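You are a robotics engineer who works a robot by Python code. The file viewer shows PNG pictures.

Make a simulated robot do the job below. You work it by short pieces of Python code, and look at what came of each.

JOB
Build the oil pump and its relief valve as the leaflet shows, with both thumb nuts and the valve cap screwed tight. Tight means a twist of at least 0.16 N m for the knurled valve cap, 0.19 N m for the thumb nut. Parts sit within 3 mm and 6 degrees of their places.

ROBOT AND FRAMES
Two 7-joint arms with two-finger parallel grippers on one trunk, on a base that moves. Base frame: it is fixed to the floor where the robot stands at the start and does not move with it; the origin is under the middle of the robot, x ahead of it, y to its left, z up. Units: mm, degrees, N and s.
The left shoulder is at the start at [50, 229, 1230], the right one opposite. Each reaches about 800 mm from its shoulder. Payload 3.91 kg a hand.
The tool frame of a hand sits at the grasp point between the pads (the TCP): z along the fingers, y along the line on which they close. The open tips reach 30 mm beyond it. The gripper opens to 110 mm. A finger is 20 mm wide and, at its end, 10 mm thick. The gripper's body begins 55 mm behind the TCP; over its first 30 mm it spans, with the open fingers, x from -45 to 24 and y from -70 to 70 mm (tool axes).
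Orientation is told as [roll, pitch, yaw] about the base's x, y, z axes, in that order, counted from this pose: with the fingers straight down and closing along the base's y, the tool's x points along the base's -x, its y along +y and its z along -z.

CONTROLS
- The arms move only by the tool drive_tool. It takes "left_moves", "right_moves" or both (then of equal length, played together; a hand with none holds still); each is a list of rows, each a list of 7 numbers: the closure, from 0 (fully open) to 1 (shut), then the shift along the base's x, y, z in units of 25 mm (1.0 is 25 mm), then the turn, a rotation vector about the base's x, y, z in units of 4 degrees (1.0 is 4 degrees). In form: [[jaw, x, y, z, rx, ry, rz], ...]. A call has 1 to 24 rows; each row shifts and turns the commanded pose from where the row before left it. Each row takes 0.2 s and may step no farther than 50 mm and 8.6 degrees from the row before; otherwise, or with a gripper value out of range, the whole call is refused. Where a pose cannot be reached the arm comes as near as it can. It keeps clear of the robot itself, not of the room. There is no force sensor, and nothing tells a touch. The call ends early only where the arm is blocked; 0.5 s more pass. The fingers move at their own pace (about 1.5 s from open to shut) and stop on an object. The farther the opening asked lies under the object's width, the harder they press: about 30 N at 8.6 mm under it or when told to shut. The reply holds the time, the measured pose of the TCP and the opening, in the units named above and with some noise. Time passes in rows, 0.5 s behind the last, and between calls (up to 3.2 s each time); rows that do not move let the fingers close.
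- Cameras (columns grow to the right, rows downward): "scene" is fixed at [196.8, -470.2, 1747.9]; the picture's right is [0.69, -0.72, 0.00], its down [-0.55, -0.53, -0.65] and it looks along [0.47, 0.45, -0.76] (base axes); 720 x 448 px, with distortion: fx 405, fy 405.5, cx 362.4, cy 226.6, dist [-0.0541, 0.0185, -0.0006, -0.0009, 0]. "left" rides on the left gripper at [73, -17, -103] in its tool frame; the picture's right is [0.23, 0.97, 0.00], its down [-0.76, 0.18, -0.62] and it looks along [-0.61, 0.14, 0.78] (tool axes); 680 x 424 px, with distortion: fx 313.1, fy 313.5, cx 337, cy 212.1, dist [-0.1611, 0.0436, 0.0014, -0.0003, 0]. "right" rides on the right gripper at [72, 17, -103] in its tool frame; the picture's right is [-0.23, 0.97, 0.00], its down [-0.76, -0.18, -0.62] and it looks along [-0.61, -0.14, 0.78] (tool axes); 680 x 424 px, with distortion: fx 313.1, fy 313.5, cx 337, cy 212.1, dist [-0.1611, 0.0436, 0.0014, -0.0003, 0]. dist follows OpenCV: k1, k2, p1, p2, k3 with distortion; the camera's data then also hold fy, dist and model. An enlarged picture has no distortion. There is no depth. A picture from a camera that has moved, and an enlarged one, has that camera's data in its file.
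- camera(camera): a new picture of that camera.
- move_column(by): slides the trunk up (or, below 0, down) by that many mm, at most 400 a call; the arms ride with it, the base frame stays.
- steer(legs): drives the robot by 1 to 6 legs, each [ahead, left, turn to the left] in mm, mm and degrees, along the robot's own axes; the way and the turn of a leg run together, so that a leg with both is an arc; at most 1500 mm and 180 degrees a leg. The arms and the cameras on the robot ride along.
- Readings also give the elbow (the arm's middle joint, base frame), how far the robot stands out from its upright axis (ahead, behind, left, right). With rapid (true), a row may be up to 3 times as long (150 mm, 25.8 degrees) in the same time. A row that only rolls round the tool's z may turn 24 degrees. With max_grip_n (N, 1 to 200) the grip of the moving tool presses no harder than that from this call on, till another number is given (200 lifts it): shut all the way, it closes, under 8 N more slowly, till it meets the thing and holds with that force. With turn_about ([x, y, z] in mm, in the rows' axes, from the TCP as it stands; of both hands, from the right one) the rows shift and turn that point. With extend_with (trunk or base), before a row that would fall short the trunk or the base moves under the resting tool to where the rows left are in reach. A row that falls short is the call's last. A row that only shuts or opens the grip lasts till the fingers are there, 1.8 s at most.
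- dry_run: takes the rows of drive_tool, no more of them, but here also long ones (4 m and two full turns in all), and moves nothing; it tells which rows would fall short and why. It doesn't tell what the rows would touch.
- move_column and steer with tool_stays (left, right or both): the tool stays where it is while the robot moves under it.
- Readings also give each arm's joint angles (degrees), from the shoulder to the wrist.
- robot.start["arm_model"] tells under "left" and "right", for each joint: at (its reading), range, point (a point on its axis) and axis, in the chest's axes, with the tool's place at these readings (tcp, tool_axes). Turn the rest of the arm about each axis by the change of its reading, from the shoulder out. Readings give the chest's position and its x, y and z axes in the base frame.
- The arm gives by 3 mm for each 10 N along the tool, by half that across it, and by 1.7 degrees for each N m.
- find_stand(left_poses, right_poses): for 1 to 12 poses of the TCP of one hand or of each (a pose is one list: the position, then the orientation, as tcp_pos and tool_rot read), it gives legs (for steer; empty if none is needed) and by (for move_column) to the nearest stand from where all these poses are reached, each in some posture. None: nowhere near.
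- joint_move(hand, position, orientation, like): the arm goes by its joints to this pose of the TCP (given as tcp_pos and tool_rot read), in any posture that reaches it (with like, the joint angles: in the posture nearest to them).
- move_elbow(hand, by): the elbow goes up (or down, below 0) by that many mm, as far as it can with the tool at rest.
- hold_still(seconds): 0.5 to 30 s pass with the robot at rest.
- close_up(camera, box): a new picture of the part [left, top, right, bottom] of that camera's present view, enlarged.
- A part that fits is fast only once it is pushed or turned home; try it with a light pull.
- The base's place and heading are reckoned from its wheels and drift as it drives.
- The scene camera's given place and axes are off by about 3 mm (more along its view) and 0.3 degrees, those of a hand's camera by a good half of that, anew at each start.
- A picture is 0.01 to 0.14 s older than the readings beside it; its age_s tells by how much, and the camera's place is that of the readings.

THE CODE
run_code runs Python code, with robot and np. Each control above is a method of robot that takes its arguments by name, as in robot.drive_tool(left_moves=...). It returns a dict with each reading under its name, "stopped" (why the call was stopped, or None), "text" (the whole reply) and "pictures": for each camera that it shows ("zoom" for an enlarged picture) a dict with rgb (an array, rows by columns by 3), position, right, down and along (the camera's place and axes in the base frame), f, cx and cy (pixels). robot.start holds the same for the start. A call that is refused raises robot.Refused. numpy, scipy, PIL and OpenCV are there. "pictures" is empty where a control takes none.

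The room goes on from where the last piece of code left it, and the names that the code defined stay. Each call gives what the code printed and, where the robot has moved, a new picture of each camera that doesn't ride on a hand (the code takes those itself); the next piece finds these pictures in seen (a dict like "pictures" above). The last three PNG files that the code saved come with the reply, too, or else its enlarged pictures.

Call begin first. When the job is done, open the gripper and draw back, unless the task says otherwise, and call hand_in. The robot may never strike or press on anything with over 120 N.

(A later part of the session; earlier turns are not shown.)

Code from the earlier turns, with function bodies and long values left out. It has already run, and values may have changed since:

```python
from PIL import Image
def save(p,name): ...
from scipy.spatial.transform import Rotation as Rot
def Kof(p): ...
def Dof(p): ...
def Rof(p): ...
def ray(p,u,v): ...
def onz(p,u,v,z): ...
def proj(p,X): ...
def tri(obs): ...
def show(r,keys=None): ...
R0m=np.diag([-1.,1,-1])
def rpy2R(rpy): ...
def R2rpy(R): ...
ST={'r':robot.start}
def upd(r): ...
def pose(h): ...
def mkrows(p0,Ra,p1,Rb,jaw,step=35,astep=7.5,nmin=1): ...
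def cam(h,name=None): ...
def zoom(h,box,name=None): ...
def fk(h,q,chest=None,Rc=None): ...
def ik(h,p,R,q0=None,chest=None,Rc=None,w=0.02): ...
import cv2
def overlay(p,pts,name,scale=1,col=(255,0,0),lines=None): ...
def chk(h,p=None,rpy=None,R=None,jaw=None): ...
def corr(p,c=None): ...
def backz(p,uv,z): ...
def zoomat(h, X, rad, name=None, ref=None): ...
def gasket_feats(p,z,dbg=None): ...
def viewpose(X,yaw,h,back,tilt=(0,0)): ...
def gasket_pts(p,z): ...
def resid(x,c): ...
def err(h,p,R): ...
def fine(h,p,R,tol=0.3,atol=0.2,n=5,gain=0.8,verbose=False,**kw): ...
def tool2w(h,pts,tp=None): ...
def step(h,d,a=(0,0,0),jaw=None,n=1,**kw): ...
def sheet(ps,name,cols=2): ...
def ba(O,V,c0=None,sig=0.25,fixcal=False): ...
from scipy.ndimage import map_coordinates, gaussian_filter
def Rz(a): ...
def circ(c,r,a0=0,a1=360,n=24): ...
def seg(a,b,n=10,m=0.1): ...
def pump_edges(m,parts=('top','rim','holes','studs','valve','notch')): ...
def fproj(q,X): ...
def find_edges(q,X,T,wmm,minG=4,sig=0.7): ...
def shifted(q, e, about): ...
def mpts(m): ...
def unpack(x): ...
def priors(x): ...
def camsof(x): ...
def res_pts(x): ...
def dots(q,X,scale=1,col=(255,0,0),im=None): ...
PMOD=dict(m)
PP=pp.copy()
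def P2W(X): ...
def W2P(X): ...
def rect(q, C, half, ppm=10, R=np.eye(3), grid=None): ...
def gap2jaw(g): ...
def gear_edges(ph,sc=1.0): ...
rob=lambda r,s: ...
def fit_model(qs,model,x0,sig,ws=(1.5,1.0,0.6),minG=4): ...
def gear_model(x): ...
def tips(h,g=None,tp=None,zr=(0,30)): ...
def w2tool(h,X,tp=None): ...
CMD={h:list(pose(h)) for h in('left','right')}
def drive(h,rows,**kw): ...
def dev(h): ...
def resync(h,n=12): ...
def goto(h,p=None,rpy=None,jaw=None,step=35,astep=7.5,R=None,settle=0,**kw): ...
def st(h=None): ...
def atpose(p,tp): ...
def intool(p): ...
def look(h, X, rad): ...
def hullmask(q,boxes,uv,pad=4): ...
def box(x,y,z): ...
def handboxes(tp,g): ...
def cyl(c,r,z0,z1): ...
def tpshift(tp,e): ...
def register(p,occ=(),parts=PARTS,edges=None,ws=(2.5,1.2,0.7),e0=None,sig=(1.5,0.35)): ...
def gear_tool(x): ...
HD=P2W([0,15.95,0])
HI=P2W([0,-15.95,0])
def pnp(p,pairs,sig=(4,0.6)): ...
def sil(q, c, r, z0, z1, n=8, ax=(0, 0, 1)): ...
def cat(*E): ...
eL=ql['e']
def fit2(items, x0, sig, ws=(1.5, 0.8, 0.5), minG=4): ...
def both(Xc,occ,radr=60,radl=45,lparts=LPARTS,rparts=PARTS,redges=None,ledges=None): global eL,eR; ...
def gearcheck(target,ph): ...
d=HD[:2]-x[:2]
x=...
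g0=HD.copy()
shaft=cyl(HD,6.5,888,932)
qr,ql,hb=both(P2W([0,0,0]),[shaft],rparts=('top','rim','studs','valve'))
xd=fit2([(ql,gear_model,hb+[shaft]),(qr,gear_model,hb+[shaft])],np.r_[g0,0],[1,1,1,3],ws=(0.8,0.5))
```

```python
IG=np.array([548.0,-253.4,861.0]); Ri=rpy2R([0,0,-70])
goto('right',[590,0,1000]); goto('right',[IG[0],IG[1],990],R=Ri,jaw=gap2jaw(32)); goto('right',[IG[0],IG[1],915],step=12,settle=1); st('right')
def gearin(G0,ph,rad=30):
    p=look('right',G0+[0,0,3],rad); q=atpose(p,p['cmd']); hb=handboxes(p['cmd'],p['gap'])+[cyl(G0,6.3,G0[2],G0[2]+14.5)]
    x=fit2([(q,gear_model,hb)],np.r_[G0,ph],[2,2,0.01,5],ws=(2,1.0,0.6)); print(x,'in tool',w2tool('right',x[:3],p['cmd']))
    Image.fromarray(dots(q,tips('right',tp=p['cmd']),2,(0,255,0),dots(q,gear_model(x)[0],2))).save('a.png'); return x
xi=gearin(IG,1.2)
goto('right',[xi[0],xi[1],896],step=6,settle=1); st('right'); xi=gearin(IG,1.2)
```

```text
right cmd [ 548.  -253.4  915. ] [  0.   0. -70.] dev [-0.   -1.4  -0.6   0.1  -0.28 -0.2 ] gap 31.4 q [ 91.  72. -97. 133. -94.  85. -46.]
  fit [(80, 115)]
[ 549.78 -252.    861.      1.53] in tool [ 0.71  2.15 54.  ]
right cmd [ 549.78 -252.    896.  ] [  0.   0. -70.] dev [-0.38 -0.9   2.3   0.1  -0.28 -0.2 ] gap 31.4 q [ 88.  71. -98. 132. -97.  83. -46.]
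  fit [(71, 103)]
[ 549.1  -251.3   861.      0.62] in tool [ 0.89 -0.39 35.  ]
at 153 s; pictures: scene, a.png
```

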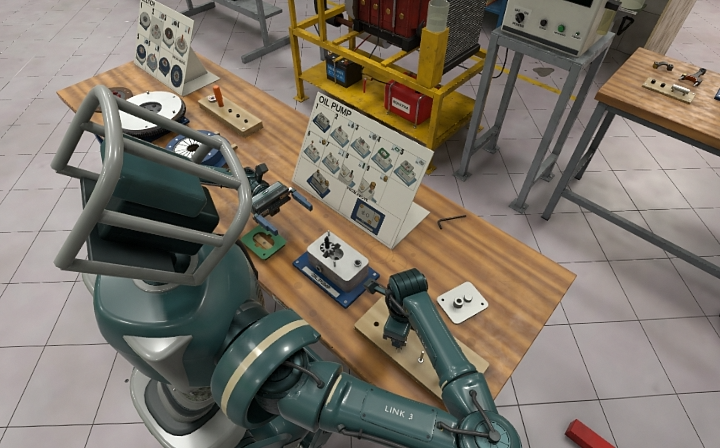

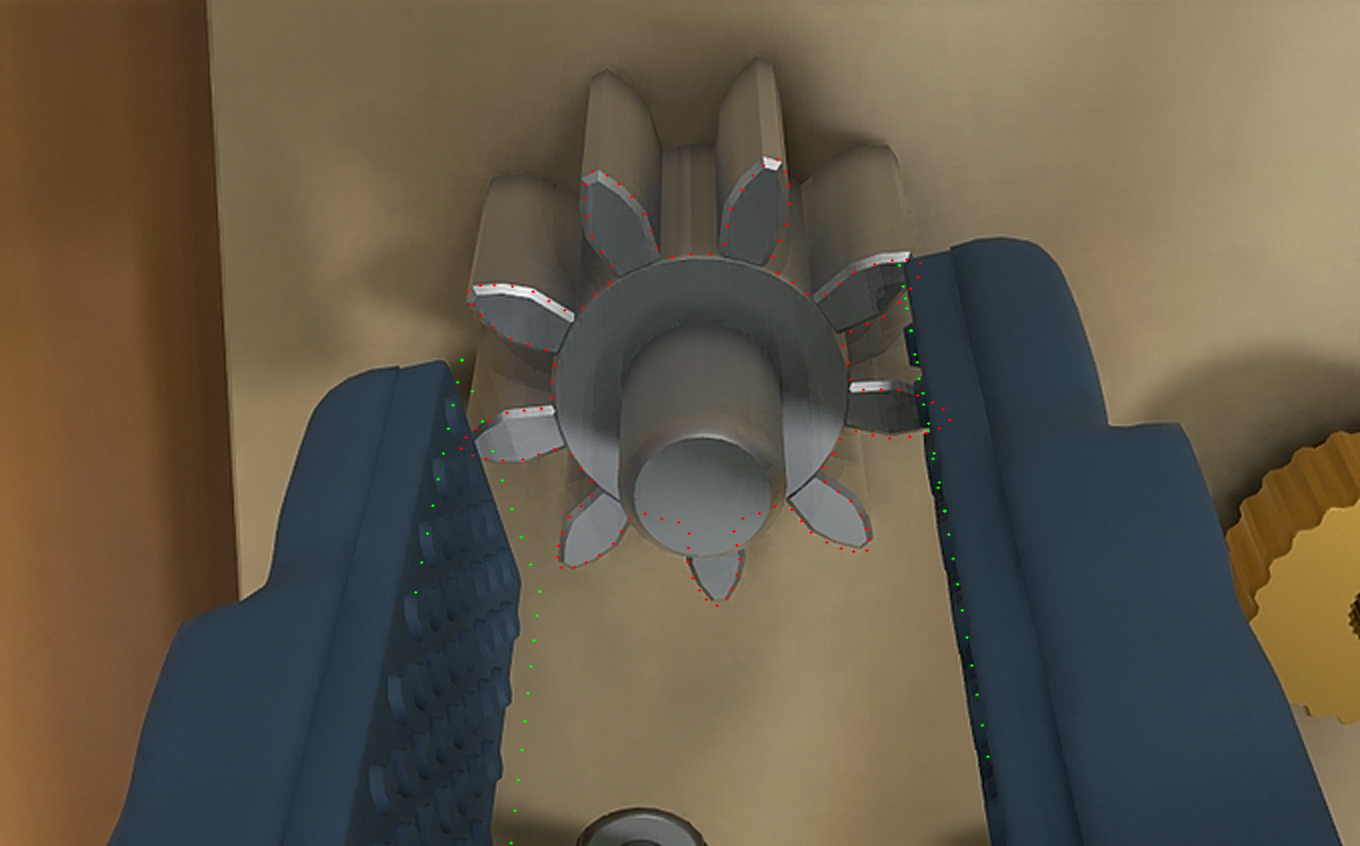

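```python
step('right',[0,0,-3],n=2); st('right')
step('right',[0,0,0],jaw=1.0,max_grip_n=20); step('right',[0,0,0],n=2); st('right')
a=zoom('right',[250,90,450,250])
step('right',[0,0,15],n=5); step('right',[0,0,45],n=5); st('right')
b=zoom('right',[250,90,450,250]); qt=intool(b)
xt=fit2([(qt,gear_tool,handboxes((np.zeros(3),np.eye(3)),11.7))],[0,-0.8,33,70.8],[2,2,0.01,4],ws=(1.5,0.8,0.5)); print('in tool',xt)
sheet([a,dots(qt,gear_tool(xt)[0])],'b.png')
GT=xt[:3].copy(); yawp=22.2-xt[3]-40; print('yaw for mesh',yawp)
```

```text
right cmd [ 549.78 -252.    893.  ] [  0.   0. -70.] dev [ 0.52 -1.5   0.4   0.1  -0.28 -0.2 ] gap 31.4 q [ 88.  71. -98. 132. -98.  83. -46.]
right cmd [ 549.78 -252.    893.  ] [  0.   0. -70.] dev [ 0.62 -1.5   0.3   0.07 -0.19 -0.2 ] gap 11.4 q [ 88.  71. -98. 132. -98.  83. -46.]
right cmd [ 549.78 -252.    953.  ] [  0.   0. -70.] dev [-1.68 -1.5   1.3   0.1  -0.28 -0.2 ] gap 11.4 q [ 94.  71. -92. 133. -88.  91. -46.]
  fit [(34, 37)]
in tool [ 0.01 -0.54 33.   72.45]
yaw for mesh -90.24779808266744
at 159 s; pictures: scene, b.png
```

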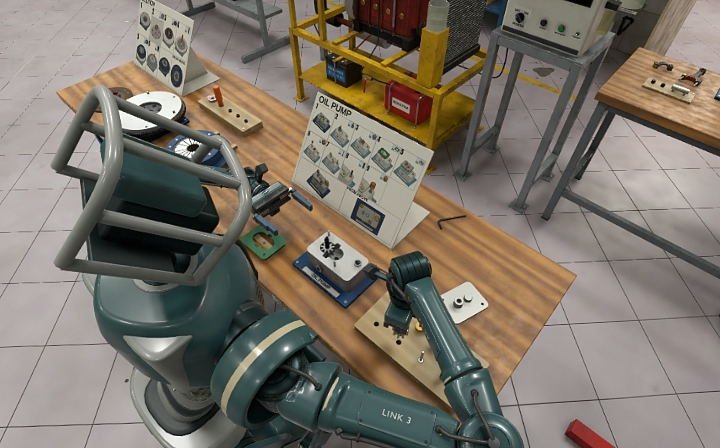

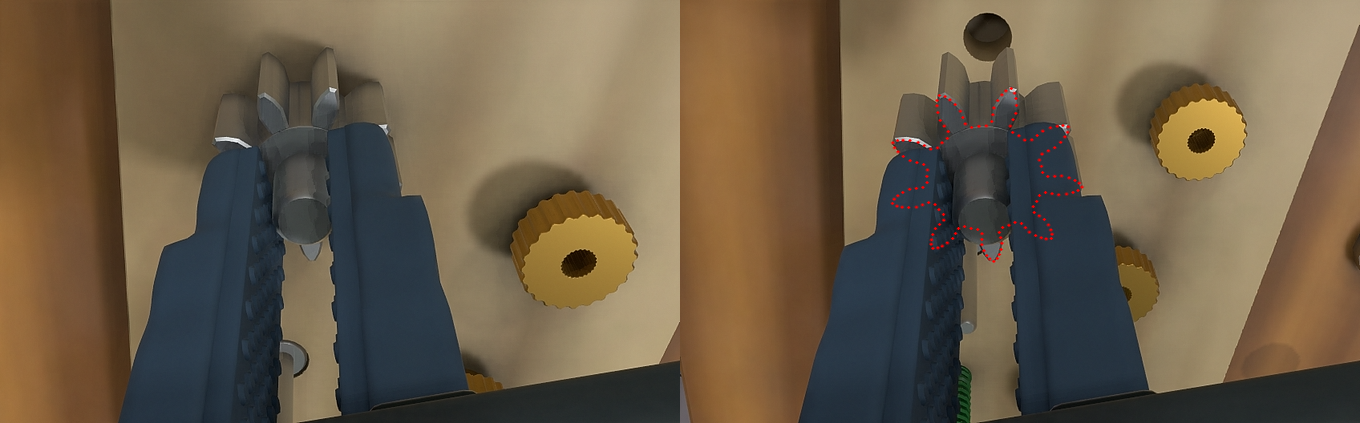

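```python
goto('right',[549,-252,1015],step=20); goto('right',[HI[0]+1,HI[1],1015],[0,0,-90.2],step=25); goto('right',[HI[0]+1,HI[1],960],step=8,settle=1); st('right')
eR=np.zeros(6)
def gearcheck(ph,extra=()):
    global GT
    g0=tool2w('right',GT,tpshift(CMD['right'],eR))[0]
    qr,ql,hb=both(P2W([0,-5,0]),[cyl(g0,20,max(g0[2]-22,888),g0[2]),cyl(g0,7,max(g0[2]-37,888),g0[2])]+list(extra),radr=65,rparts=('top','rim','studs','valve','notch'))
    g0=tool2w('right',GT,qr['tp'])[0]; hb=hb+list(extra)+[cyl(g0,6.2,g0[2],g0[2]+14)]
    x=fit2([(ql,gear_model,hb),(qr,gear_model,hb)],np.r_[g0,ph],[1,1,1,3],ws=(1.0,0.5))
    print('gear in pump frame',W2P(x[:3]),'pred',W2P(g0),'phase',round(x[3]-PP[3],1),'in tool',w2tool('right',x[:3],qr['tp']))
    sheet([dots(ql,gear_model(x)[0],1,(0,255,0),dots(ql,ql['used'])),dots(qr,gear_model(x)[0],1,(0,255,0),dots(qr,qr['used']))],'a.png'); return x
x=gearcheck(22.2,[shaft])
```

```text
right cmd [603.95  11.28 960.  ] [  0.    0.  -90.2] dev [-0.65 -0.78  1.1  -0.3  -0.3  -0.6 ] gap 11.4 q [ 98.  16. -95. 103. -83.  86.  -1.]
reg right e [-0.13 -0.9   0.82 -0.46 -0.02 -0.46] n 97 / 104 med 0.064
reg left e [-0.09  2.65 -3.45 -0.16  0.32 -0.13] n 121 / 150 med 0.054
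  fit [(28, 29), (27, 33)]
gear in pump frame [  0.36 -17.05  39.24] pred [  0.32 -17.11  39.66] phase 20.7 in tool [ 0.07 -0.5  33.43]
at 164 s; pictures: scene, a.png
```

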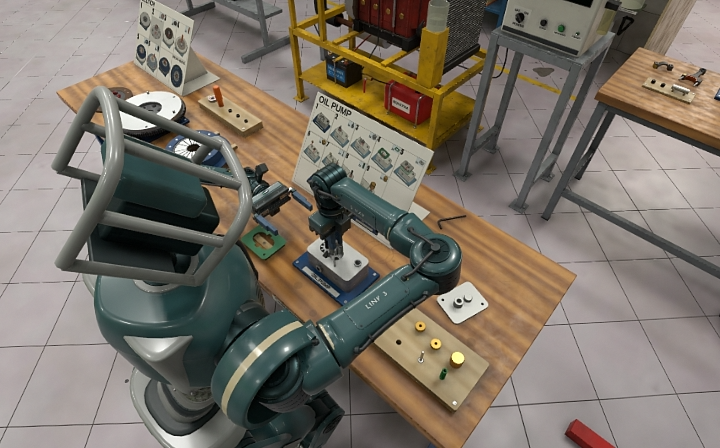

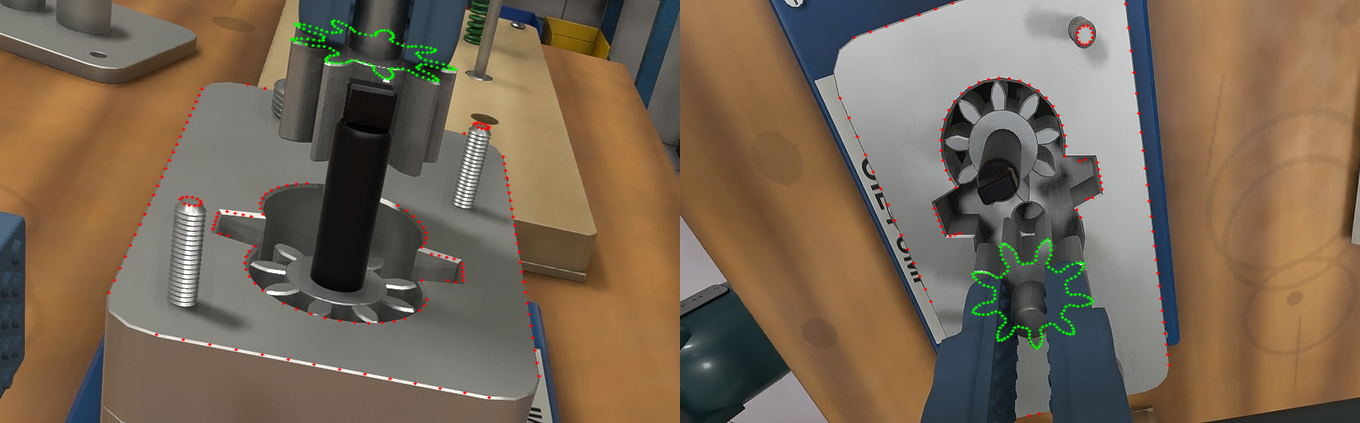

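```python
GT=np.array([0.07,-0.5,33.4])
step('right',[-0.3,0.9,-15],a=[0.35,0,0],n=5); st('right'); x=gearcheck(22.2,[shaft])
d=HI[:2]-x[:2]
if np.abs(d).max()>0.35:
    step('right',[d[0],d[1],-0.5],n=2); st('right'); x=gearcheck(22.2,[shaft])
```

```text
right cmd [603.65  12.18 945.  ] [ -0.     0.35 -90.2 ] dev [ 0.55 -1.78  0.5   0.05 -0.3  -0.5 ] gap 11.4 q [ 97.  16. -96. 104. -85.  84.  -1.]
reg right e [-0.12 -1.76 -0.33 -0.08 -0.14 -0.45] n 92 / 98 med 0.052
reg left e [-0.1   2.64 -3.62 -0.16  0.36 -0.12] n 105 / 134 med 0.049
  fit [(21, 26), (25, 36)]
gear in pump frame [  0.1  -16.59  23.32] pred [  0.15 -16.58  23.11] phase 20.2 in tool [ 0.06 -0.54 33.19]
right cmd [603.53  12.82 944.5 ] [ -0.     0.35 -90.2 ] dev [ 0.67 -2.32  1.5   0.05 -0.3  -0.5 ] gap 11.4 q [ 97.  16. -96. 104. -85.  84.  -1.]
reg right e [ 0.04 -2.36  0.53 -0.12 -0.11 -0.45] n 94 / 101 med 0.058
reg left e [-0.17  2.01 -3.46 -0.1   0.36 -0.1 ] n 101 / 132 med 0.071
  fit [(22, 28), (27, 35)]
gear in pump frame [  0.16 -16.41  23.94] pred [  0.18 -16.57  23.47] phase 20.0 in tool [ 0.24 -0.52 32.93]
at 166 s; pictures: scene, a.png
```

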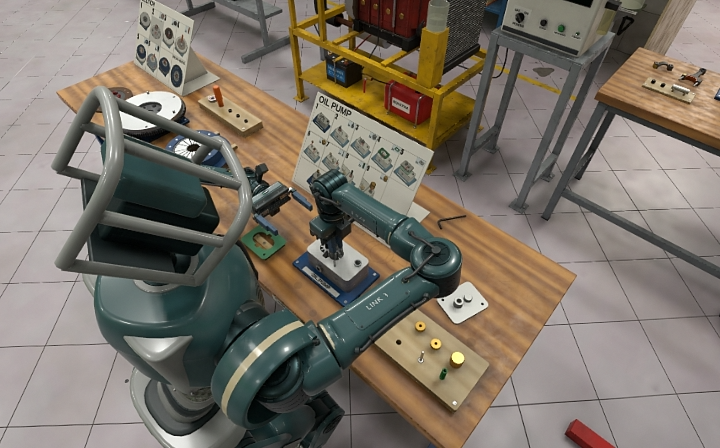

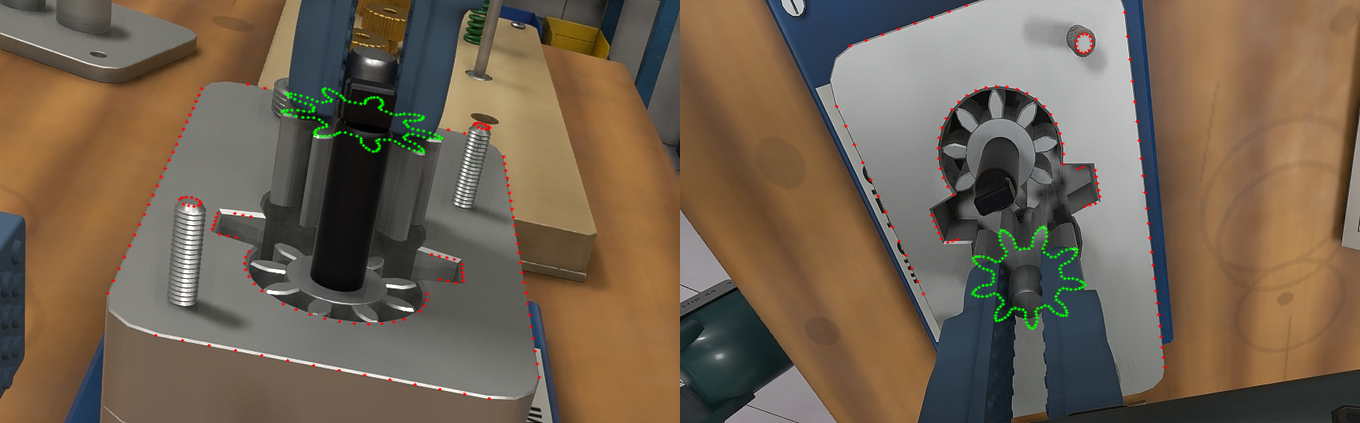

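```python
zexp=23.5
for dz,dy in((7,0.1),(7,0),(8.5,0)):
    step('right',[0,dy,-dz],n=5); st('right'); x=gearcheck(22.2,[shaft]); zexp-=dz
    g=W2P(x[:3])
    if g[2]>zexp+1.6 or abs(g[0])>0.8 or abs(g[1]+15.95)>0.8: print('halt'); break
```

```text
right cmd [603.53  12.92 937.5 ] [ -0.     0.35 -90.2 ] dev [-0.53 -1.52  1.    0.05 -0.3  -0.5 ] gap 11.4 q [ 96.  16. -97. 104. -86.  84.  -1.]
reg right e [-0.29 -1.93  0.73 -0.06 -0.27 -0.41] n 90 / 97 med 0.055
reg left e [-0.12  2.54 -3.62 -0.17  0.36 -0.12] n 106 / 134 med 0.061
  fit [(21, 26), (22, 29)]
gear in pump frame [ -0.09 -16.    16.77] pred [ -0.05 -16.    16.67] phase 20.0 in tool [ 0.07 -0.54 33.31]
right cmd [603.53  12.92 930.5 ] [ -0.     0.35 -90.2 ] dev [ 0.97 -1.42  0.7   0.05 -0.3  -0.5 ] gap 11.4 q [ 95.  16. -97. 104. -87.  83.  -1.]
reg right e [-0.42 -1.81  0.92 -0.17 -0.3  -0.53] n 95 / 99 med 0.051
reg left e [-0.16  2.69 -3.36 -0.08  0.38 -0.11] n 96 / 122 med 0.061
  fit [(13, 24), (18, 22)]
gear in pump frame [ -0.08 -15.72  10.1 ] pred [ -0.16 -15.94   9.86] phase 20.1 in tool [ 0.29 -0.43 33.16]
right cmd [603.53  12.92 922.  ] [ -0.     0.35 -90.2 ] dev [-0.33 -0.02  0.3   0.05 -0.3  -0.5 ] gap 11.4 q [ 94.  16. -98. 103. -88.  82.  -1.]
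reg right e [-0.34 -1.9  -0.97  0.02 -0.63 -0.47] n 77 / 89 med 0.058
reg left e [ 0.03  2.08 -3.54 -0.15  0.61 -0.08] n 98 / 122 med 0.05
  fit [(7, 11), (13, 18)]
gear in pump frame [  0.19 -15.84  -0.55] pred [  0.11 -15.93  -0.53] phase 19.8 in tool [ 0.16 -0.42 33.43]
at 170 s; pictures: scene, a.png
```

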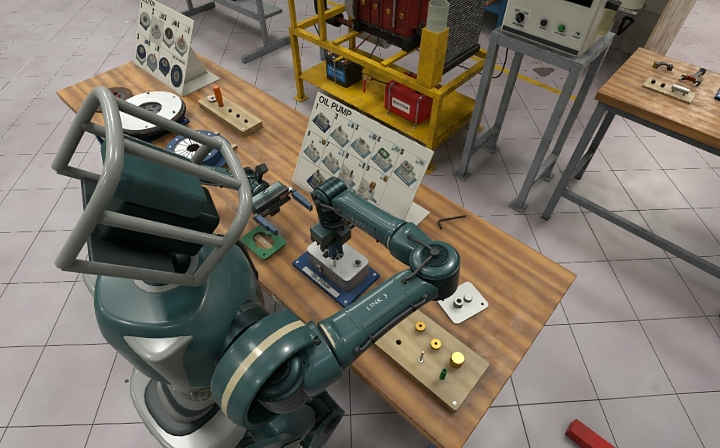

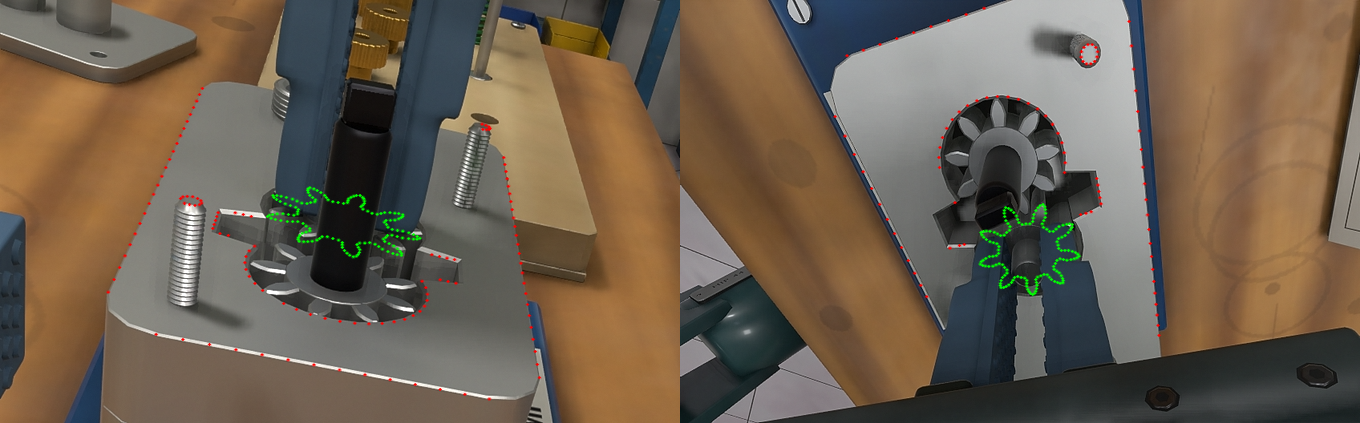

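```python
step('right',[0,0,-0.7]); step('right',[0,0,0],jaw=gap2jaw(28)); step('right',[0,0,0],n=2); st('right')
goto('right',[603.5,12.9,985],step=12); goto('right',[590,20,990],[0,0,-10],jaw=gap2jaw(60),settle=1)
stub=cyl(HI,6.3,888,902); eR=np.zeros(6)
qr,ql,hb=both(P2W([0,0,0]),[shaft,stub],radr=50,rparts=('top','rim','studs','valve'))
for H,ph in((HD,0.4),(HI,21.3)):
    x=fit2([(ql,gear_model,hb+[shaft,stub]),(qr,gear_model,hb+[shaft,stub])],np.r_[H,ph],[1,1,1,3],ws=(0.8,0.5)); print(W2P(x[:3]),x[3]-PP[3])
sheet([ql,qr],'a.png')
```

```text
right cmd [603.53  12.92 921.3 ] [ -0.     0.35 -90.2 ] dev [ 0.17 -0.92  0.7   0.05 -0.3  -0.5 ] gap 28.5 q [ 94.  16. -98. 103. -88.  82.  -1.]
reg right e [-1.05 -1.7   0.56  0.13 -0.23 -0.15] n 99 / 102 med 0.047
reg left e [-0.22  2.74 -3.6  -0.18  0.33 -0.12] n 125 / 153 med 0.056
  fit [(84, 95), (102, 119)]
[-0.01 16.28 -0.47] -0.9516762206966455
  fit [(64, 71), (126, 133)]
[ -0.07 -16.21  -0.51] 19.608247390154833
at 176 s; pictures: scene, a.png
```

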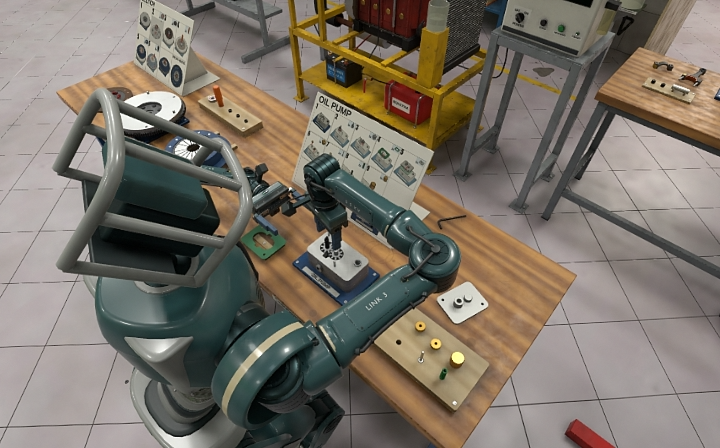

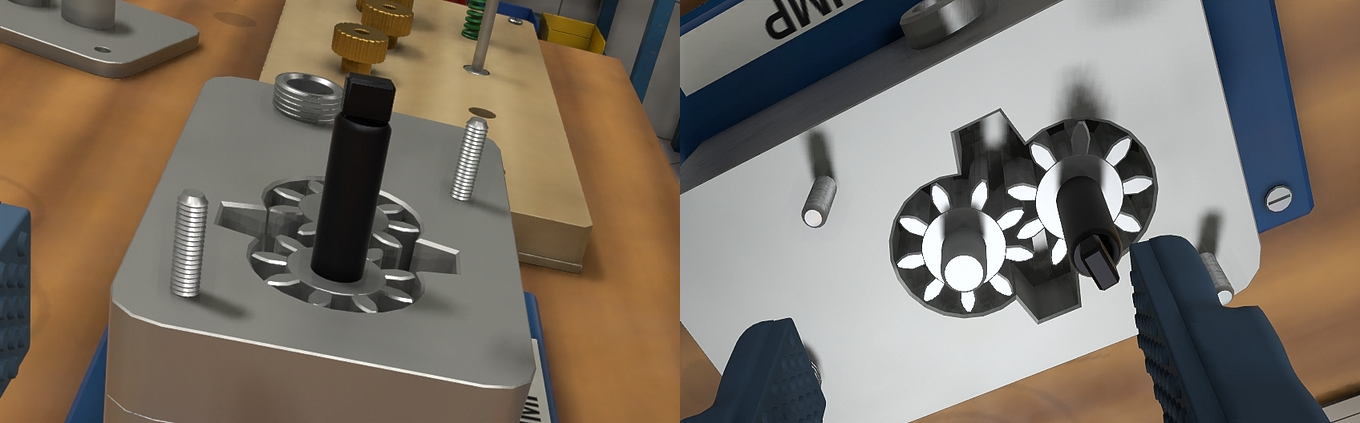

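```python
goto('right',[560,0,1060],[0,0,0],jaw=0); Rl=Rz(25)@Rot.from_euler('y',-48,degrees=True).as_matrix()@R0m
chk('right',[610,40,1060],R=Rl)
goto('right',[610,40,1060],R=Rl,settle=1); st('right')
f=cam('right')
def up(p): return np.asarray(p['rgb'])[::-1,::-1]
Image.fromarray(up(f).astype(np.uint8)).save('a.png')
```

```text
every row is in reach
right cmd [ 610.   40. 1060.] [ -0. -48.  25.] dev [ 0.3  -1.3   0.5   0.26  0.23 -0.23] gap 109.5 q [ 106.   21.  -90.  128. -123.   82.  -90.]
at 179 s; pictures: scene, a.png
```

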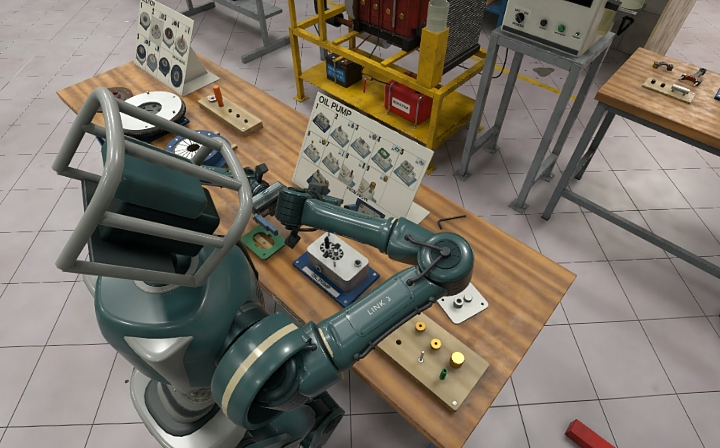

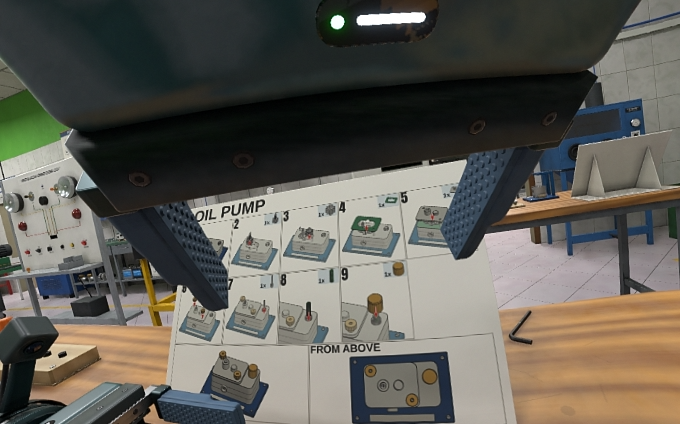

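```python
def zb(b): return up(zoom('right',[680-b[2],424-b[3],680-b[0],424-b[1]]))
sheet([zb([222,198,345,275]),zb([335,185,465,266]),zb([175,265,295,345]),zb([275,255,420,346]),zb([185,343,315,424]),zb([335,343,465,424])],'a.png')
```

```text
at 179 s; pictures: a.png
```

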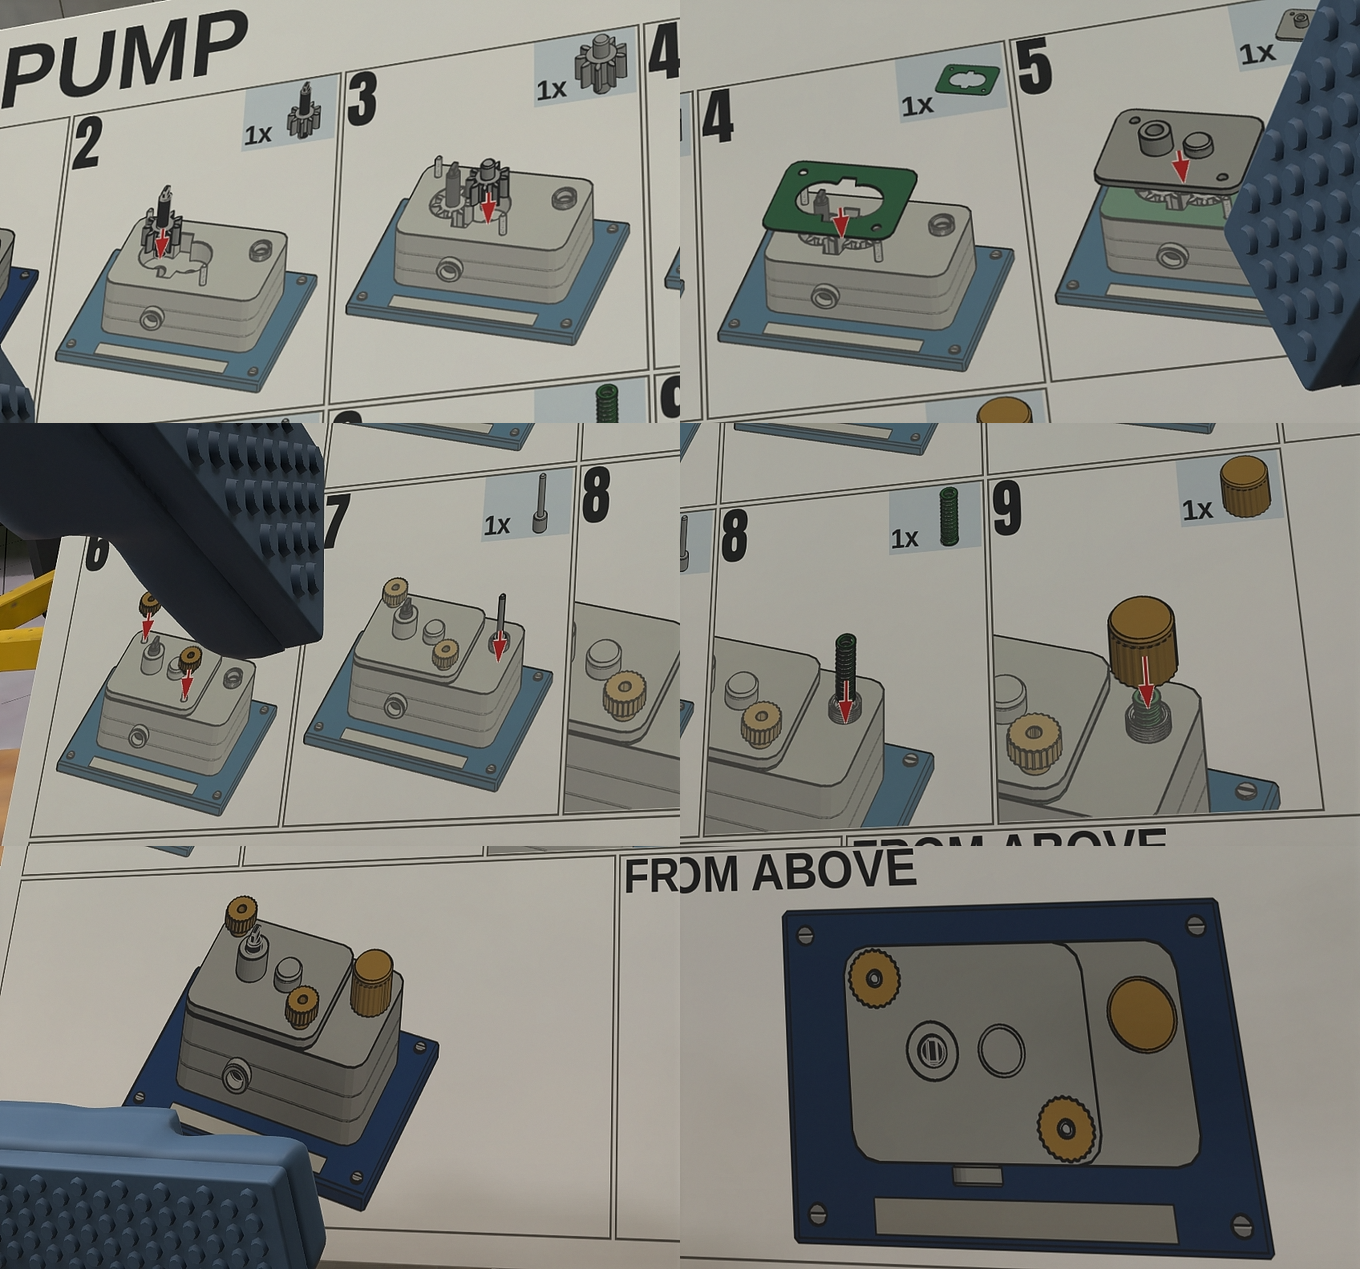

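```python
goto('right',[590,-60,1070],R=Rl); goto('right',[590,-260,1020],[0,0,0])
goto('left',[560,230,1000]); Rg=rpy2R([0,0,90.5]); chk('left',[520,215,950],R=Rg)
goto('left',[520,215,970],R=Rg); goto('left',[520,215,915],step=15,settle=1); st('left')
p=look('left',[520,222,834],62); 
def gk(p,z,q=None):
    q=atpose(p,p['cmd']) if q is None else q; q=dict(q); q['cam']='scene'
    out,hs=gasket_feats(q,z); r=cv2.minAreaRect(out.astype(np.float32)); print('rect',np.array(r[0]),np.array(r[1]),round(r[2],2),[(round(float(2*np.sqrt(a/np.pi)),2),c) for a,c in hs]); return r,hs
r,hs=gk(p,834); save(p,'a.png')
```

```text
every row is in reach
left cmd [520. 215. 915.] [ 0.  -0.  90.5] dev [ 1.  -1.5 -2.2 -0.1 -0.2  0.1] gap 110.0 q [ 72.  61. -76. 136. -97.  95. -16.]
rect [518.13 227.09] [ 87.3  111.29] 1.08 [(7.17, array([547.24, 268.45])), (7.27, array([489.21, 185.73])), (60.0, array([518.25, 226.96]))]
at 188 s; pictures: scene, a.png
```

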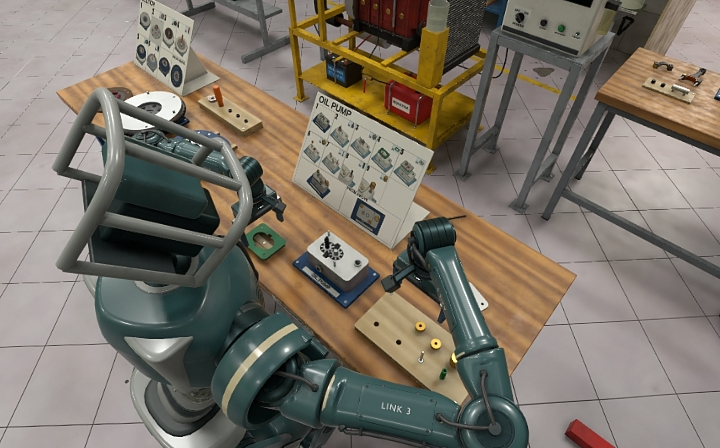

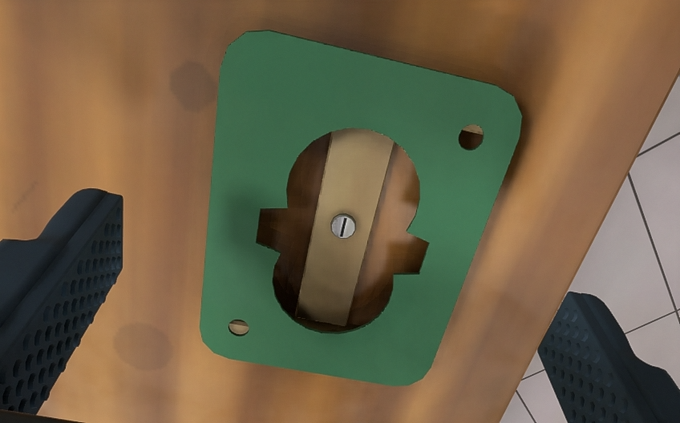

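```python
Rg=rpy2R([0,0,91.1])
goto('left',[518.2,227,875],R=Rg,step=10,jaw=gap2jaw(104)); goto('left',[518.2,227,861],step=5,settle=1); st('left')
p=look('left',[518,227,834],62); r,hs=gk(p,834); a=p
step('left',[0,0,0],jaw=1.0,max_grip_n=15); step('left',[0,0,0],n=2); st('left')
step('left',[0,0,20],n=5); st('left')
p=look('left',[518,227,854],62); sheet([a,p],'a.png')
def gasket_model(x):
    # x: centre, yaw, roll, pitch
    E=[seg([s*44,-46,0],[s*44,46,0],20,0.02) for s in(-1,1)]+[seg([-34,s*56,0],[34,s*56,0],16,0.02) for s in(-1,1)]+[circ([s*30,s*41,0],3.65,n=16) for s in(-1,1)]
    X,T=cat(*E); Rm=Rot.from_euler('xyz',[x[4],x[5],x[3]],degrees=True).as_matrix(); return X@Rm.T+x[:3],T@Rm.T
q=atpose(p,p['cmd']); xk=fit2([(q,gasket_model,handboxes(p['cmd'],87.4))],[518.2,227,854,1.1,0,0],[2,2,3,2,2,2],ws=(2,1,0.5)); print(xk,w2tool('left',xk[:3],p['cmd']))
```

```text
left cmd [518.2 227.  861. ] [ 0.   0.  91.1] dev [-0.4 -1.7 -2.9 -0.1 -0.   0. ] gap 103.7 q [  65.   63.  -80.  135. -107.   88.  -19.]
rect [518.58 225.88] [ 86.29 110.03] 1.21 [(6.97, array([547.27, 266.83])), (7.15, array([490.14, 184.89])), (59.33, array([518.68, 225.77]))]
left cmd [518.2 227.  861. ] [ 0.   0.  91.1] dev [-0.4 -1.7 -2.9 -0.1 -0.   0. ] gap 87.2 q [  65.   63.  -80.  135. -107.   88.  -19.]
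left cmd [518.2 227.  881. ] [ 0.   0.  91.1] dev [-0.9 -1.1 -1.2 -0.1 -0.   0. ] gap 87.2 q [  67.   63.  -78.  136. -104.   91.  -19.]
  fit [(68, 72)]
[517.56 227.57 853.61   1.35   2.04   0.51] [-0.58  0.63 27.39]
at 193 s; pictures: scene, a.png
```

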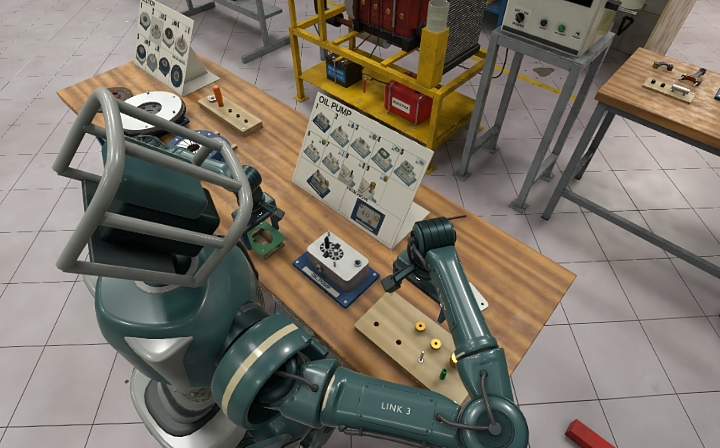

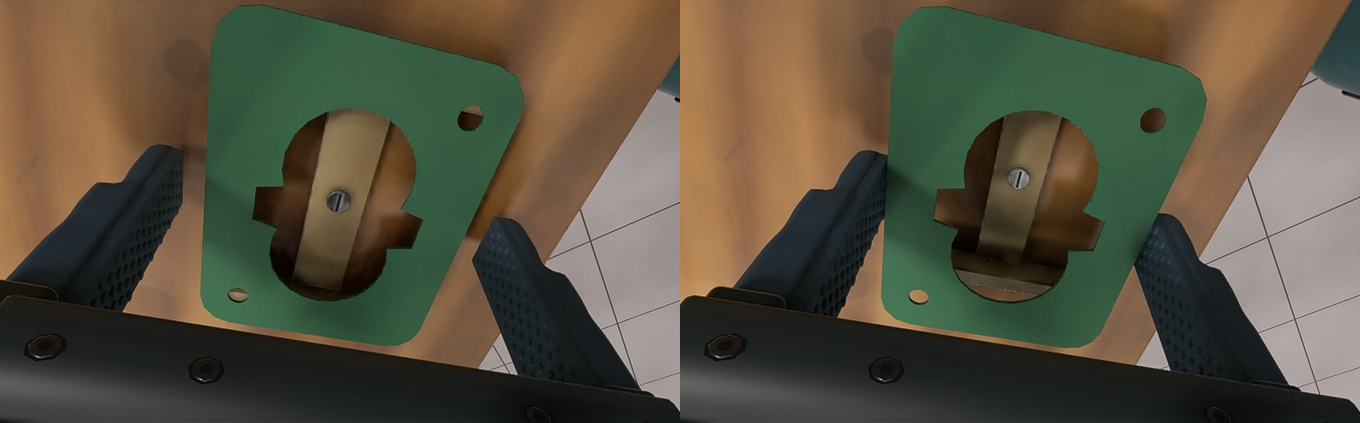

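```python
Rob=Rz(-12)@Rot.from_euler('x',78,degrees=True).as_matrix()@rpy2R([0,0,-90])
goto('right',[570,-230,1030],[0,0,-90]); chk('right',[550,-190,1020],R=Rob)
goto('right',[550,-190,1020],R=Rob); goto('right',[550,-170,955],step=15,settle=1); st('right'); print(ST['r']['right_elbow'])
KT=w2tool('left',xk[:3],p['cmd'])
goto('left',[518.2,227,990],step=15); goto('left',[PP[0],PP[1],990],[0,0,91.1],step=18); goto('left',[PP[0],PP[1],968],step=8,settle=1); st('left')
pl=look('left',P2W([0,-12,30]),75); pr=look('right',P2W([0,0,22]),52); sheet([pl,pr],'a.png')
```

```text
every row is in reach
right cmd [ 550. -170.  955.] [   0.   78. -102.] dev [ 1.1  -1.7   0.8  -0.13  0.33 -0.53] gap 109.5 q [  81.   88. -110.  129.   -7.   32. -112.]
[304.8, -538.1, 1113.7]
left cmd [602.59  27.23 968.  ] [ 0.   0.  91.1] dev [ 0.31 -2.43 -1.8  -0.1  -0.    0.  ] gap 87.2 q [ 86.  19. -80. 106. -92.  99.  -4.]
at 207 s; pictures: scene, a.png
```

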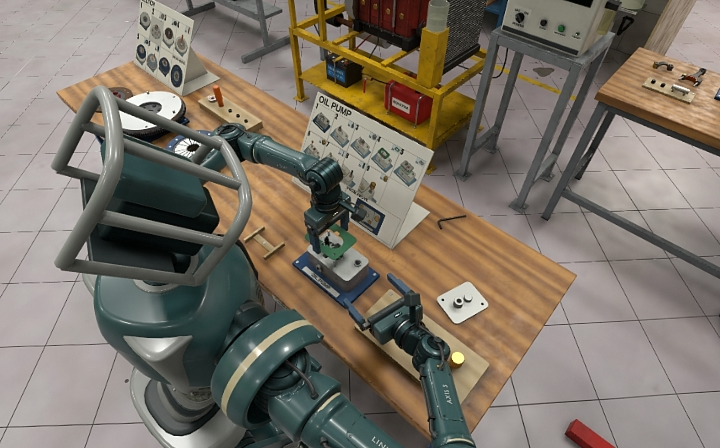

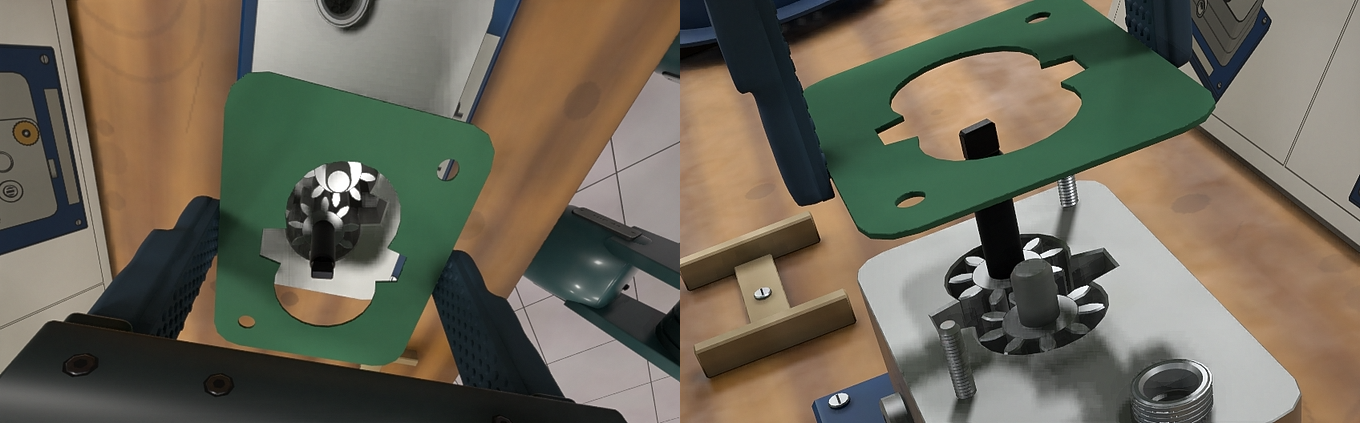

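```python
def gkcheck(x0,e0R,e0L,ws=(1.5,1,0.6)):
    global eR,eL,ql,qr
    pl=look('left',P2W([0,-25,15]),88); pr=look('right',P2W([0,-8,12]),56)
    gocc=box((-46,46),(-58,58),(-3,1))+x0[:3]
    ql=register(pl,[gocc,shaft,stub],parts=('top','rim','valve'),e0=e0L,ws=ws,sig=(3,0.4)); eL=ql['e']
    hb=handboxes(ql['tp'],87.3)
    qr=register(pr,[gocc,shaft,stub]+hb,parts=('top','rim','studs','valve','notch'),e0=e0R,ws=(1.2,0.8,0.6),sig=(3,0.5)); eR=qr['e']
    x0=np.array(x0,float); x0[:3]=tool2w('left',KT,ql['tp'])[0]
    x=fit2([(ql,gasket_model,hb+[shaft]),(qr,gasket_model,hb+[shaft])],x0,[1,1,1,1,1,1],ws=(1.5,0.8,0.5))
    print('gasket (pump frame)',W2P(x[:3]),'yaw',round(x[3]-PP[3],2),'tilt',x[4:],'pred',W2P(x0[:3]),'in tool',w2tool('left',x[:3],ql['tp']))
    sheet([dots(q,gasket_model(x)[0],1,(0,255,255),dots(q,q['used'])) for q in(ql,qr)],'a.png'); return x
eR=pnp(pr,[([-30,-41,21],(268,324)),([-30,-41,0],(285,393)),([13.9,-79.9,7],(491,381)),([30,41,0],(389,203))],sig=(2,0.4))
xk=gkcheck([PP[0],PP[1],940,1.3,1,0],eR,np.array([0,-1.5,-2,0,0,0.]),ws=(3,1.5,1,0.6))
```

```text
pnp [-0.59 -3.39 -2.15  0.19  0.27 -0.71] [-0.34 -0.22  0.27 -0.05  0.01  0.45  0.07 -0.09]
reg left e [-0.16 -2.51  3.17 -0.08  0.26  0.35] n 15 / 17 med 0.085
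reg right e [-0.85 -4.1  -0.5  -0.17 -0.11 -0.6 ] n 128 / 142 med 0.054
  fit [(66, 72), (21, 30)]
gasket (pump frame) [-0.99 -2.26 55.78] yaw 0.3 tilt [2.06 0.5 ] pred [-0.97 -1.97 55.63] in tool [-0.28  0.64 27.24]
at 207 s; pictures: a.png
```

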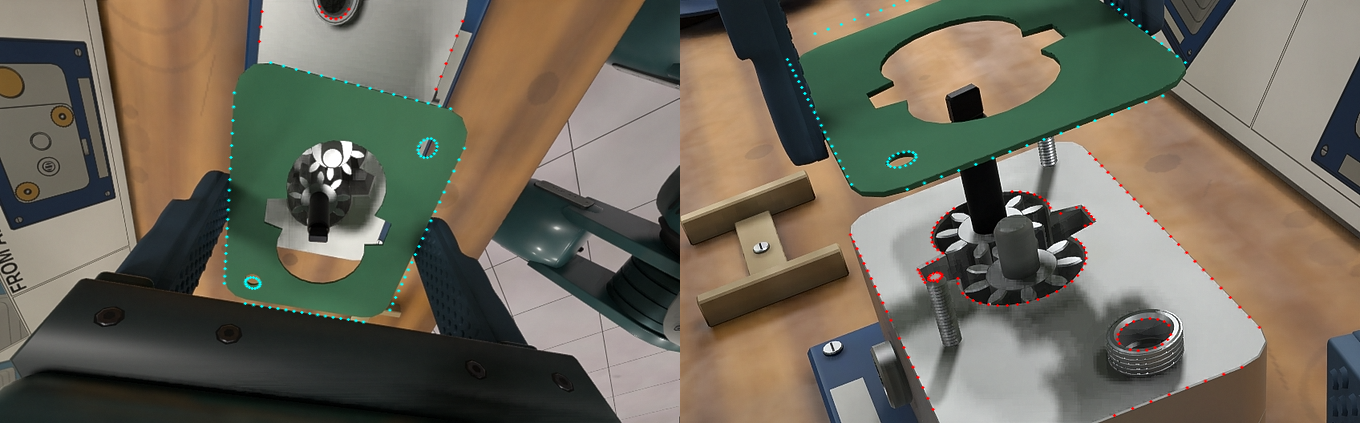

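```python
def greenpic(q):
    o=dict(q); im=np.asarray(q['rgb'],float); g=np.clip((im[...,1]-im[...,0]),0,25)*4
    g=np.where(im[...,1]>im[...,2]+4,g,0); o['sm']=gaussian_filter(np.repeat(g[...,None],3,2),(0.8,0.8,0)); return o
step('left',[0.8,1.5,-28],n=7); st('left')
def gkcheck(x0):
    global eR,eL,ql,qr
    pl=look('left',P2W([0,-20,10]),80); pr=look('right',P2W([0,-8,12]),56)
    gocc=box((-46,46),(-58,58),(-3,1))+x0[:3]
    ql=register(pl,[gocc,shaft,stub],parts=('top','rim','valve'),e0=eL,ws=(2,1,0.6),sig=(3,0.4)); eL=ql['e']
    hb=handboxes(ql['tp'],87.3)
    qr=register(pr,[gocc,shaft,stub]+hb,parts=('top','rim','studs','valve','notch'),e0=eR,ws=(1.2,0.8,0.6),sig=(3,0.5)); eR=qr['e']
    x0=np.array(x0,float); x0[:3]=tool2w('left',KT,ql['tp'])[0]
    xl=fit2([(greenpic(ql),gasket_model,hb+[shaft])],x0,[2,2,3,1,1,1],ws=(2.5,1.2,0.6)); print(' left only',W2P(xl[:3]),xl[3:])
    x=fit2([(ql,gasket_model,hb+[shaft]),(qr,gasket_model,hb+[shaft])],xl,[1,1,1,1,1,1],ws=(1.0,0.6,0.4))
    print('gasket (pump frame)',W2P(x[:3]),'yaw',round(x[3]-PP[3],2),'tilt',x[4:],'in tool',w2tool('left',x[:3],ql['tp']))
    studs=P2W(pump_edges(PMOD,('studs',))[0])
    sheet([dots(q,gasket_model(x)[0],1,(0,255,255),dots(q,np.vstack([q['used'],studs]))) for q in(ql,qr)]+[ql,qr],'a.png'); return x
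xk=gkcheck([PP[0],PP[1],914,1.3,0,0])
```

```text
left cmd [603.39  28.73 940.  ] [ 0.   0.  91.1] dev [-0.19 -0.93 -1.3  -0.1  -0.    0.  ] gap 87.2 q [ 83.  20. -83. 106. -95.  96.  -5.]
reg left e [ 0.15 -2.64  2.76 -0.04  0.19  0.3 ] n 14 / 15 med 0.056
reg right e [-1.83 -3.12  0.31 -0.58 -0.23 -0.95] n 57 / 61 med 0.039
  fit [(77, 92)]
 left only [ 0.35 -0.87 25.57] [ 1.24  0.39 -0.19]
  fit [(72, 92), (43, 57)]
gasket (pump frame) [ 0.35 -0.83 25.7 ] yaw -0.02 tilt [0.26 0.48] in tool [-0.36  0.48 28.9 ]
at 208 s; pictures: scene, a.png
```

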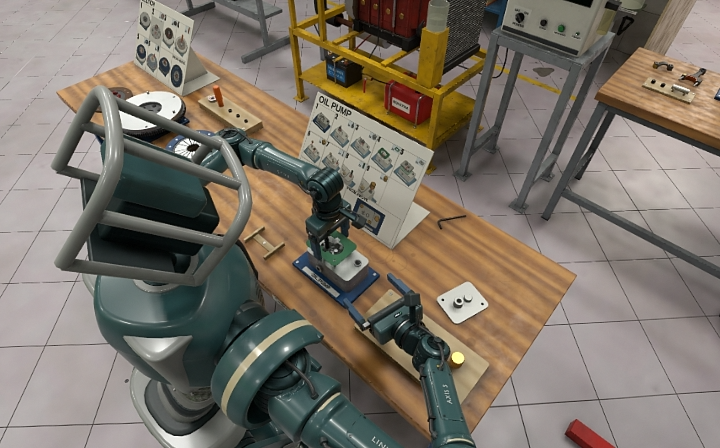

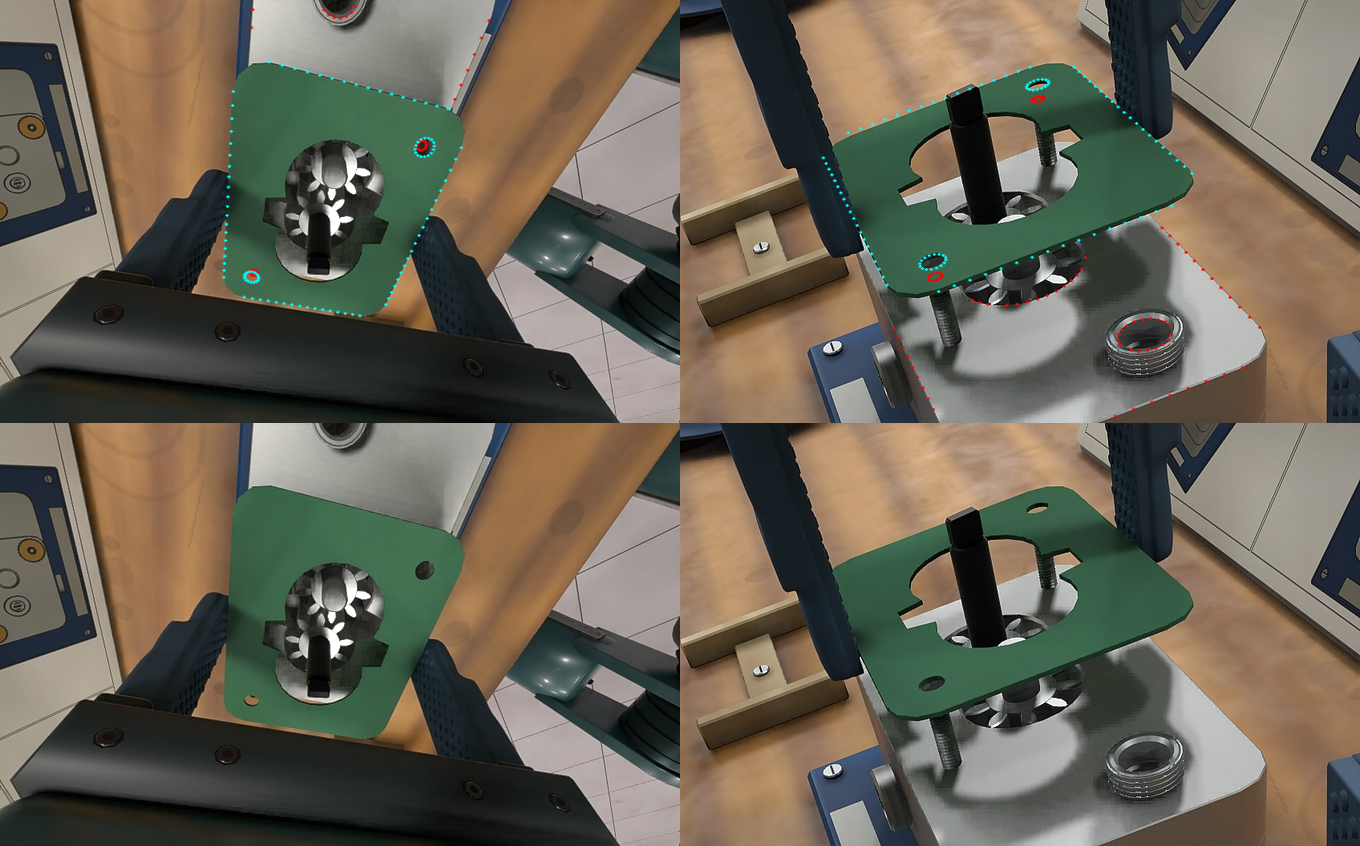

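```python
KT=w2tool('left',xk[:3],ql['tp'])
step('left',[-0.3,0.8,-2.7],n=3); st('left')
xk=gkcheck(xk-[0,0,2.7,0,0,0])
def holes(z):
    sheet([look('left',P2W([-30,-41,z]),14),look('left',P2W([30,41,z]),14),look('right',P2W([-30,-41,z-2]),14),look('right',P2W([30,41,z-2]),14)],'b.png')
holes(22)
```

```text
left cmd [603.09  29.53 937.3 ] [ 0.   0.  91.1] dev [ 0.71 -2.13 -1.8  -0.1  -0.    0.  ] gap 87.2 q [ 83.  20. -83. 106. -95.  96.  -5.]
reg left e [ 0.46 -2.13  1.92 -0.02  0.22  0.25] n 13 / 13 med 0.03
reg right e [-1.57 -3.32  0.34 -0.56 -0.18 -0.87] n 53 / 55 med 0.048
  fit [(73, 92)]
 left only [ 0.36  0.44 22.12] [ 1.18  0.35 -0.28]
  fit [(69, 92), (49, 62)]
gasket (pump frame) [ 0.43  0.42 22.31] yaw 0.0 tilt [0.09 0.72] in tool [-0.28  0.43 28.76]
at 209 s; pictures: scene, a.png, b.png
```

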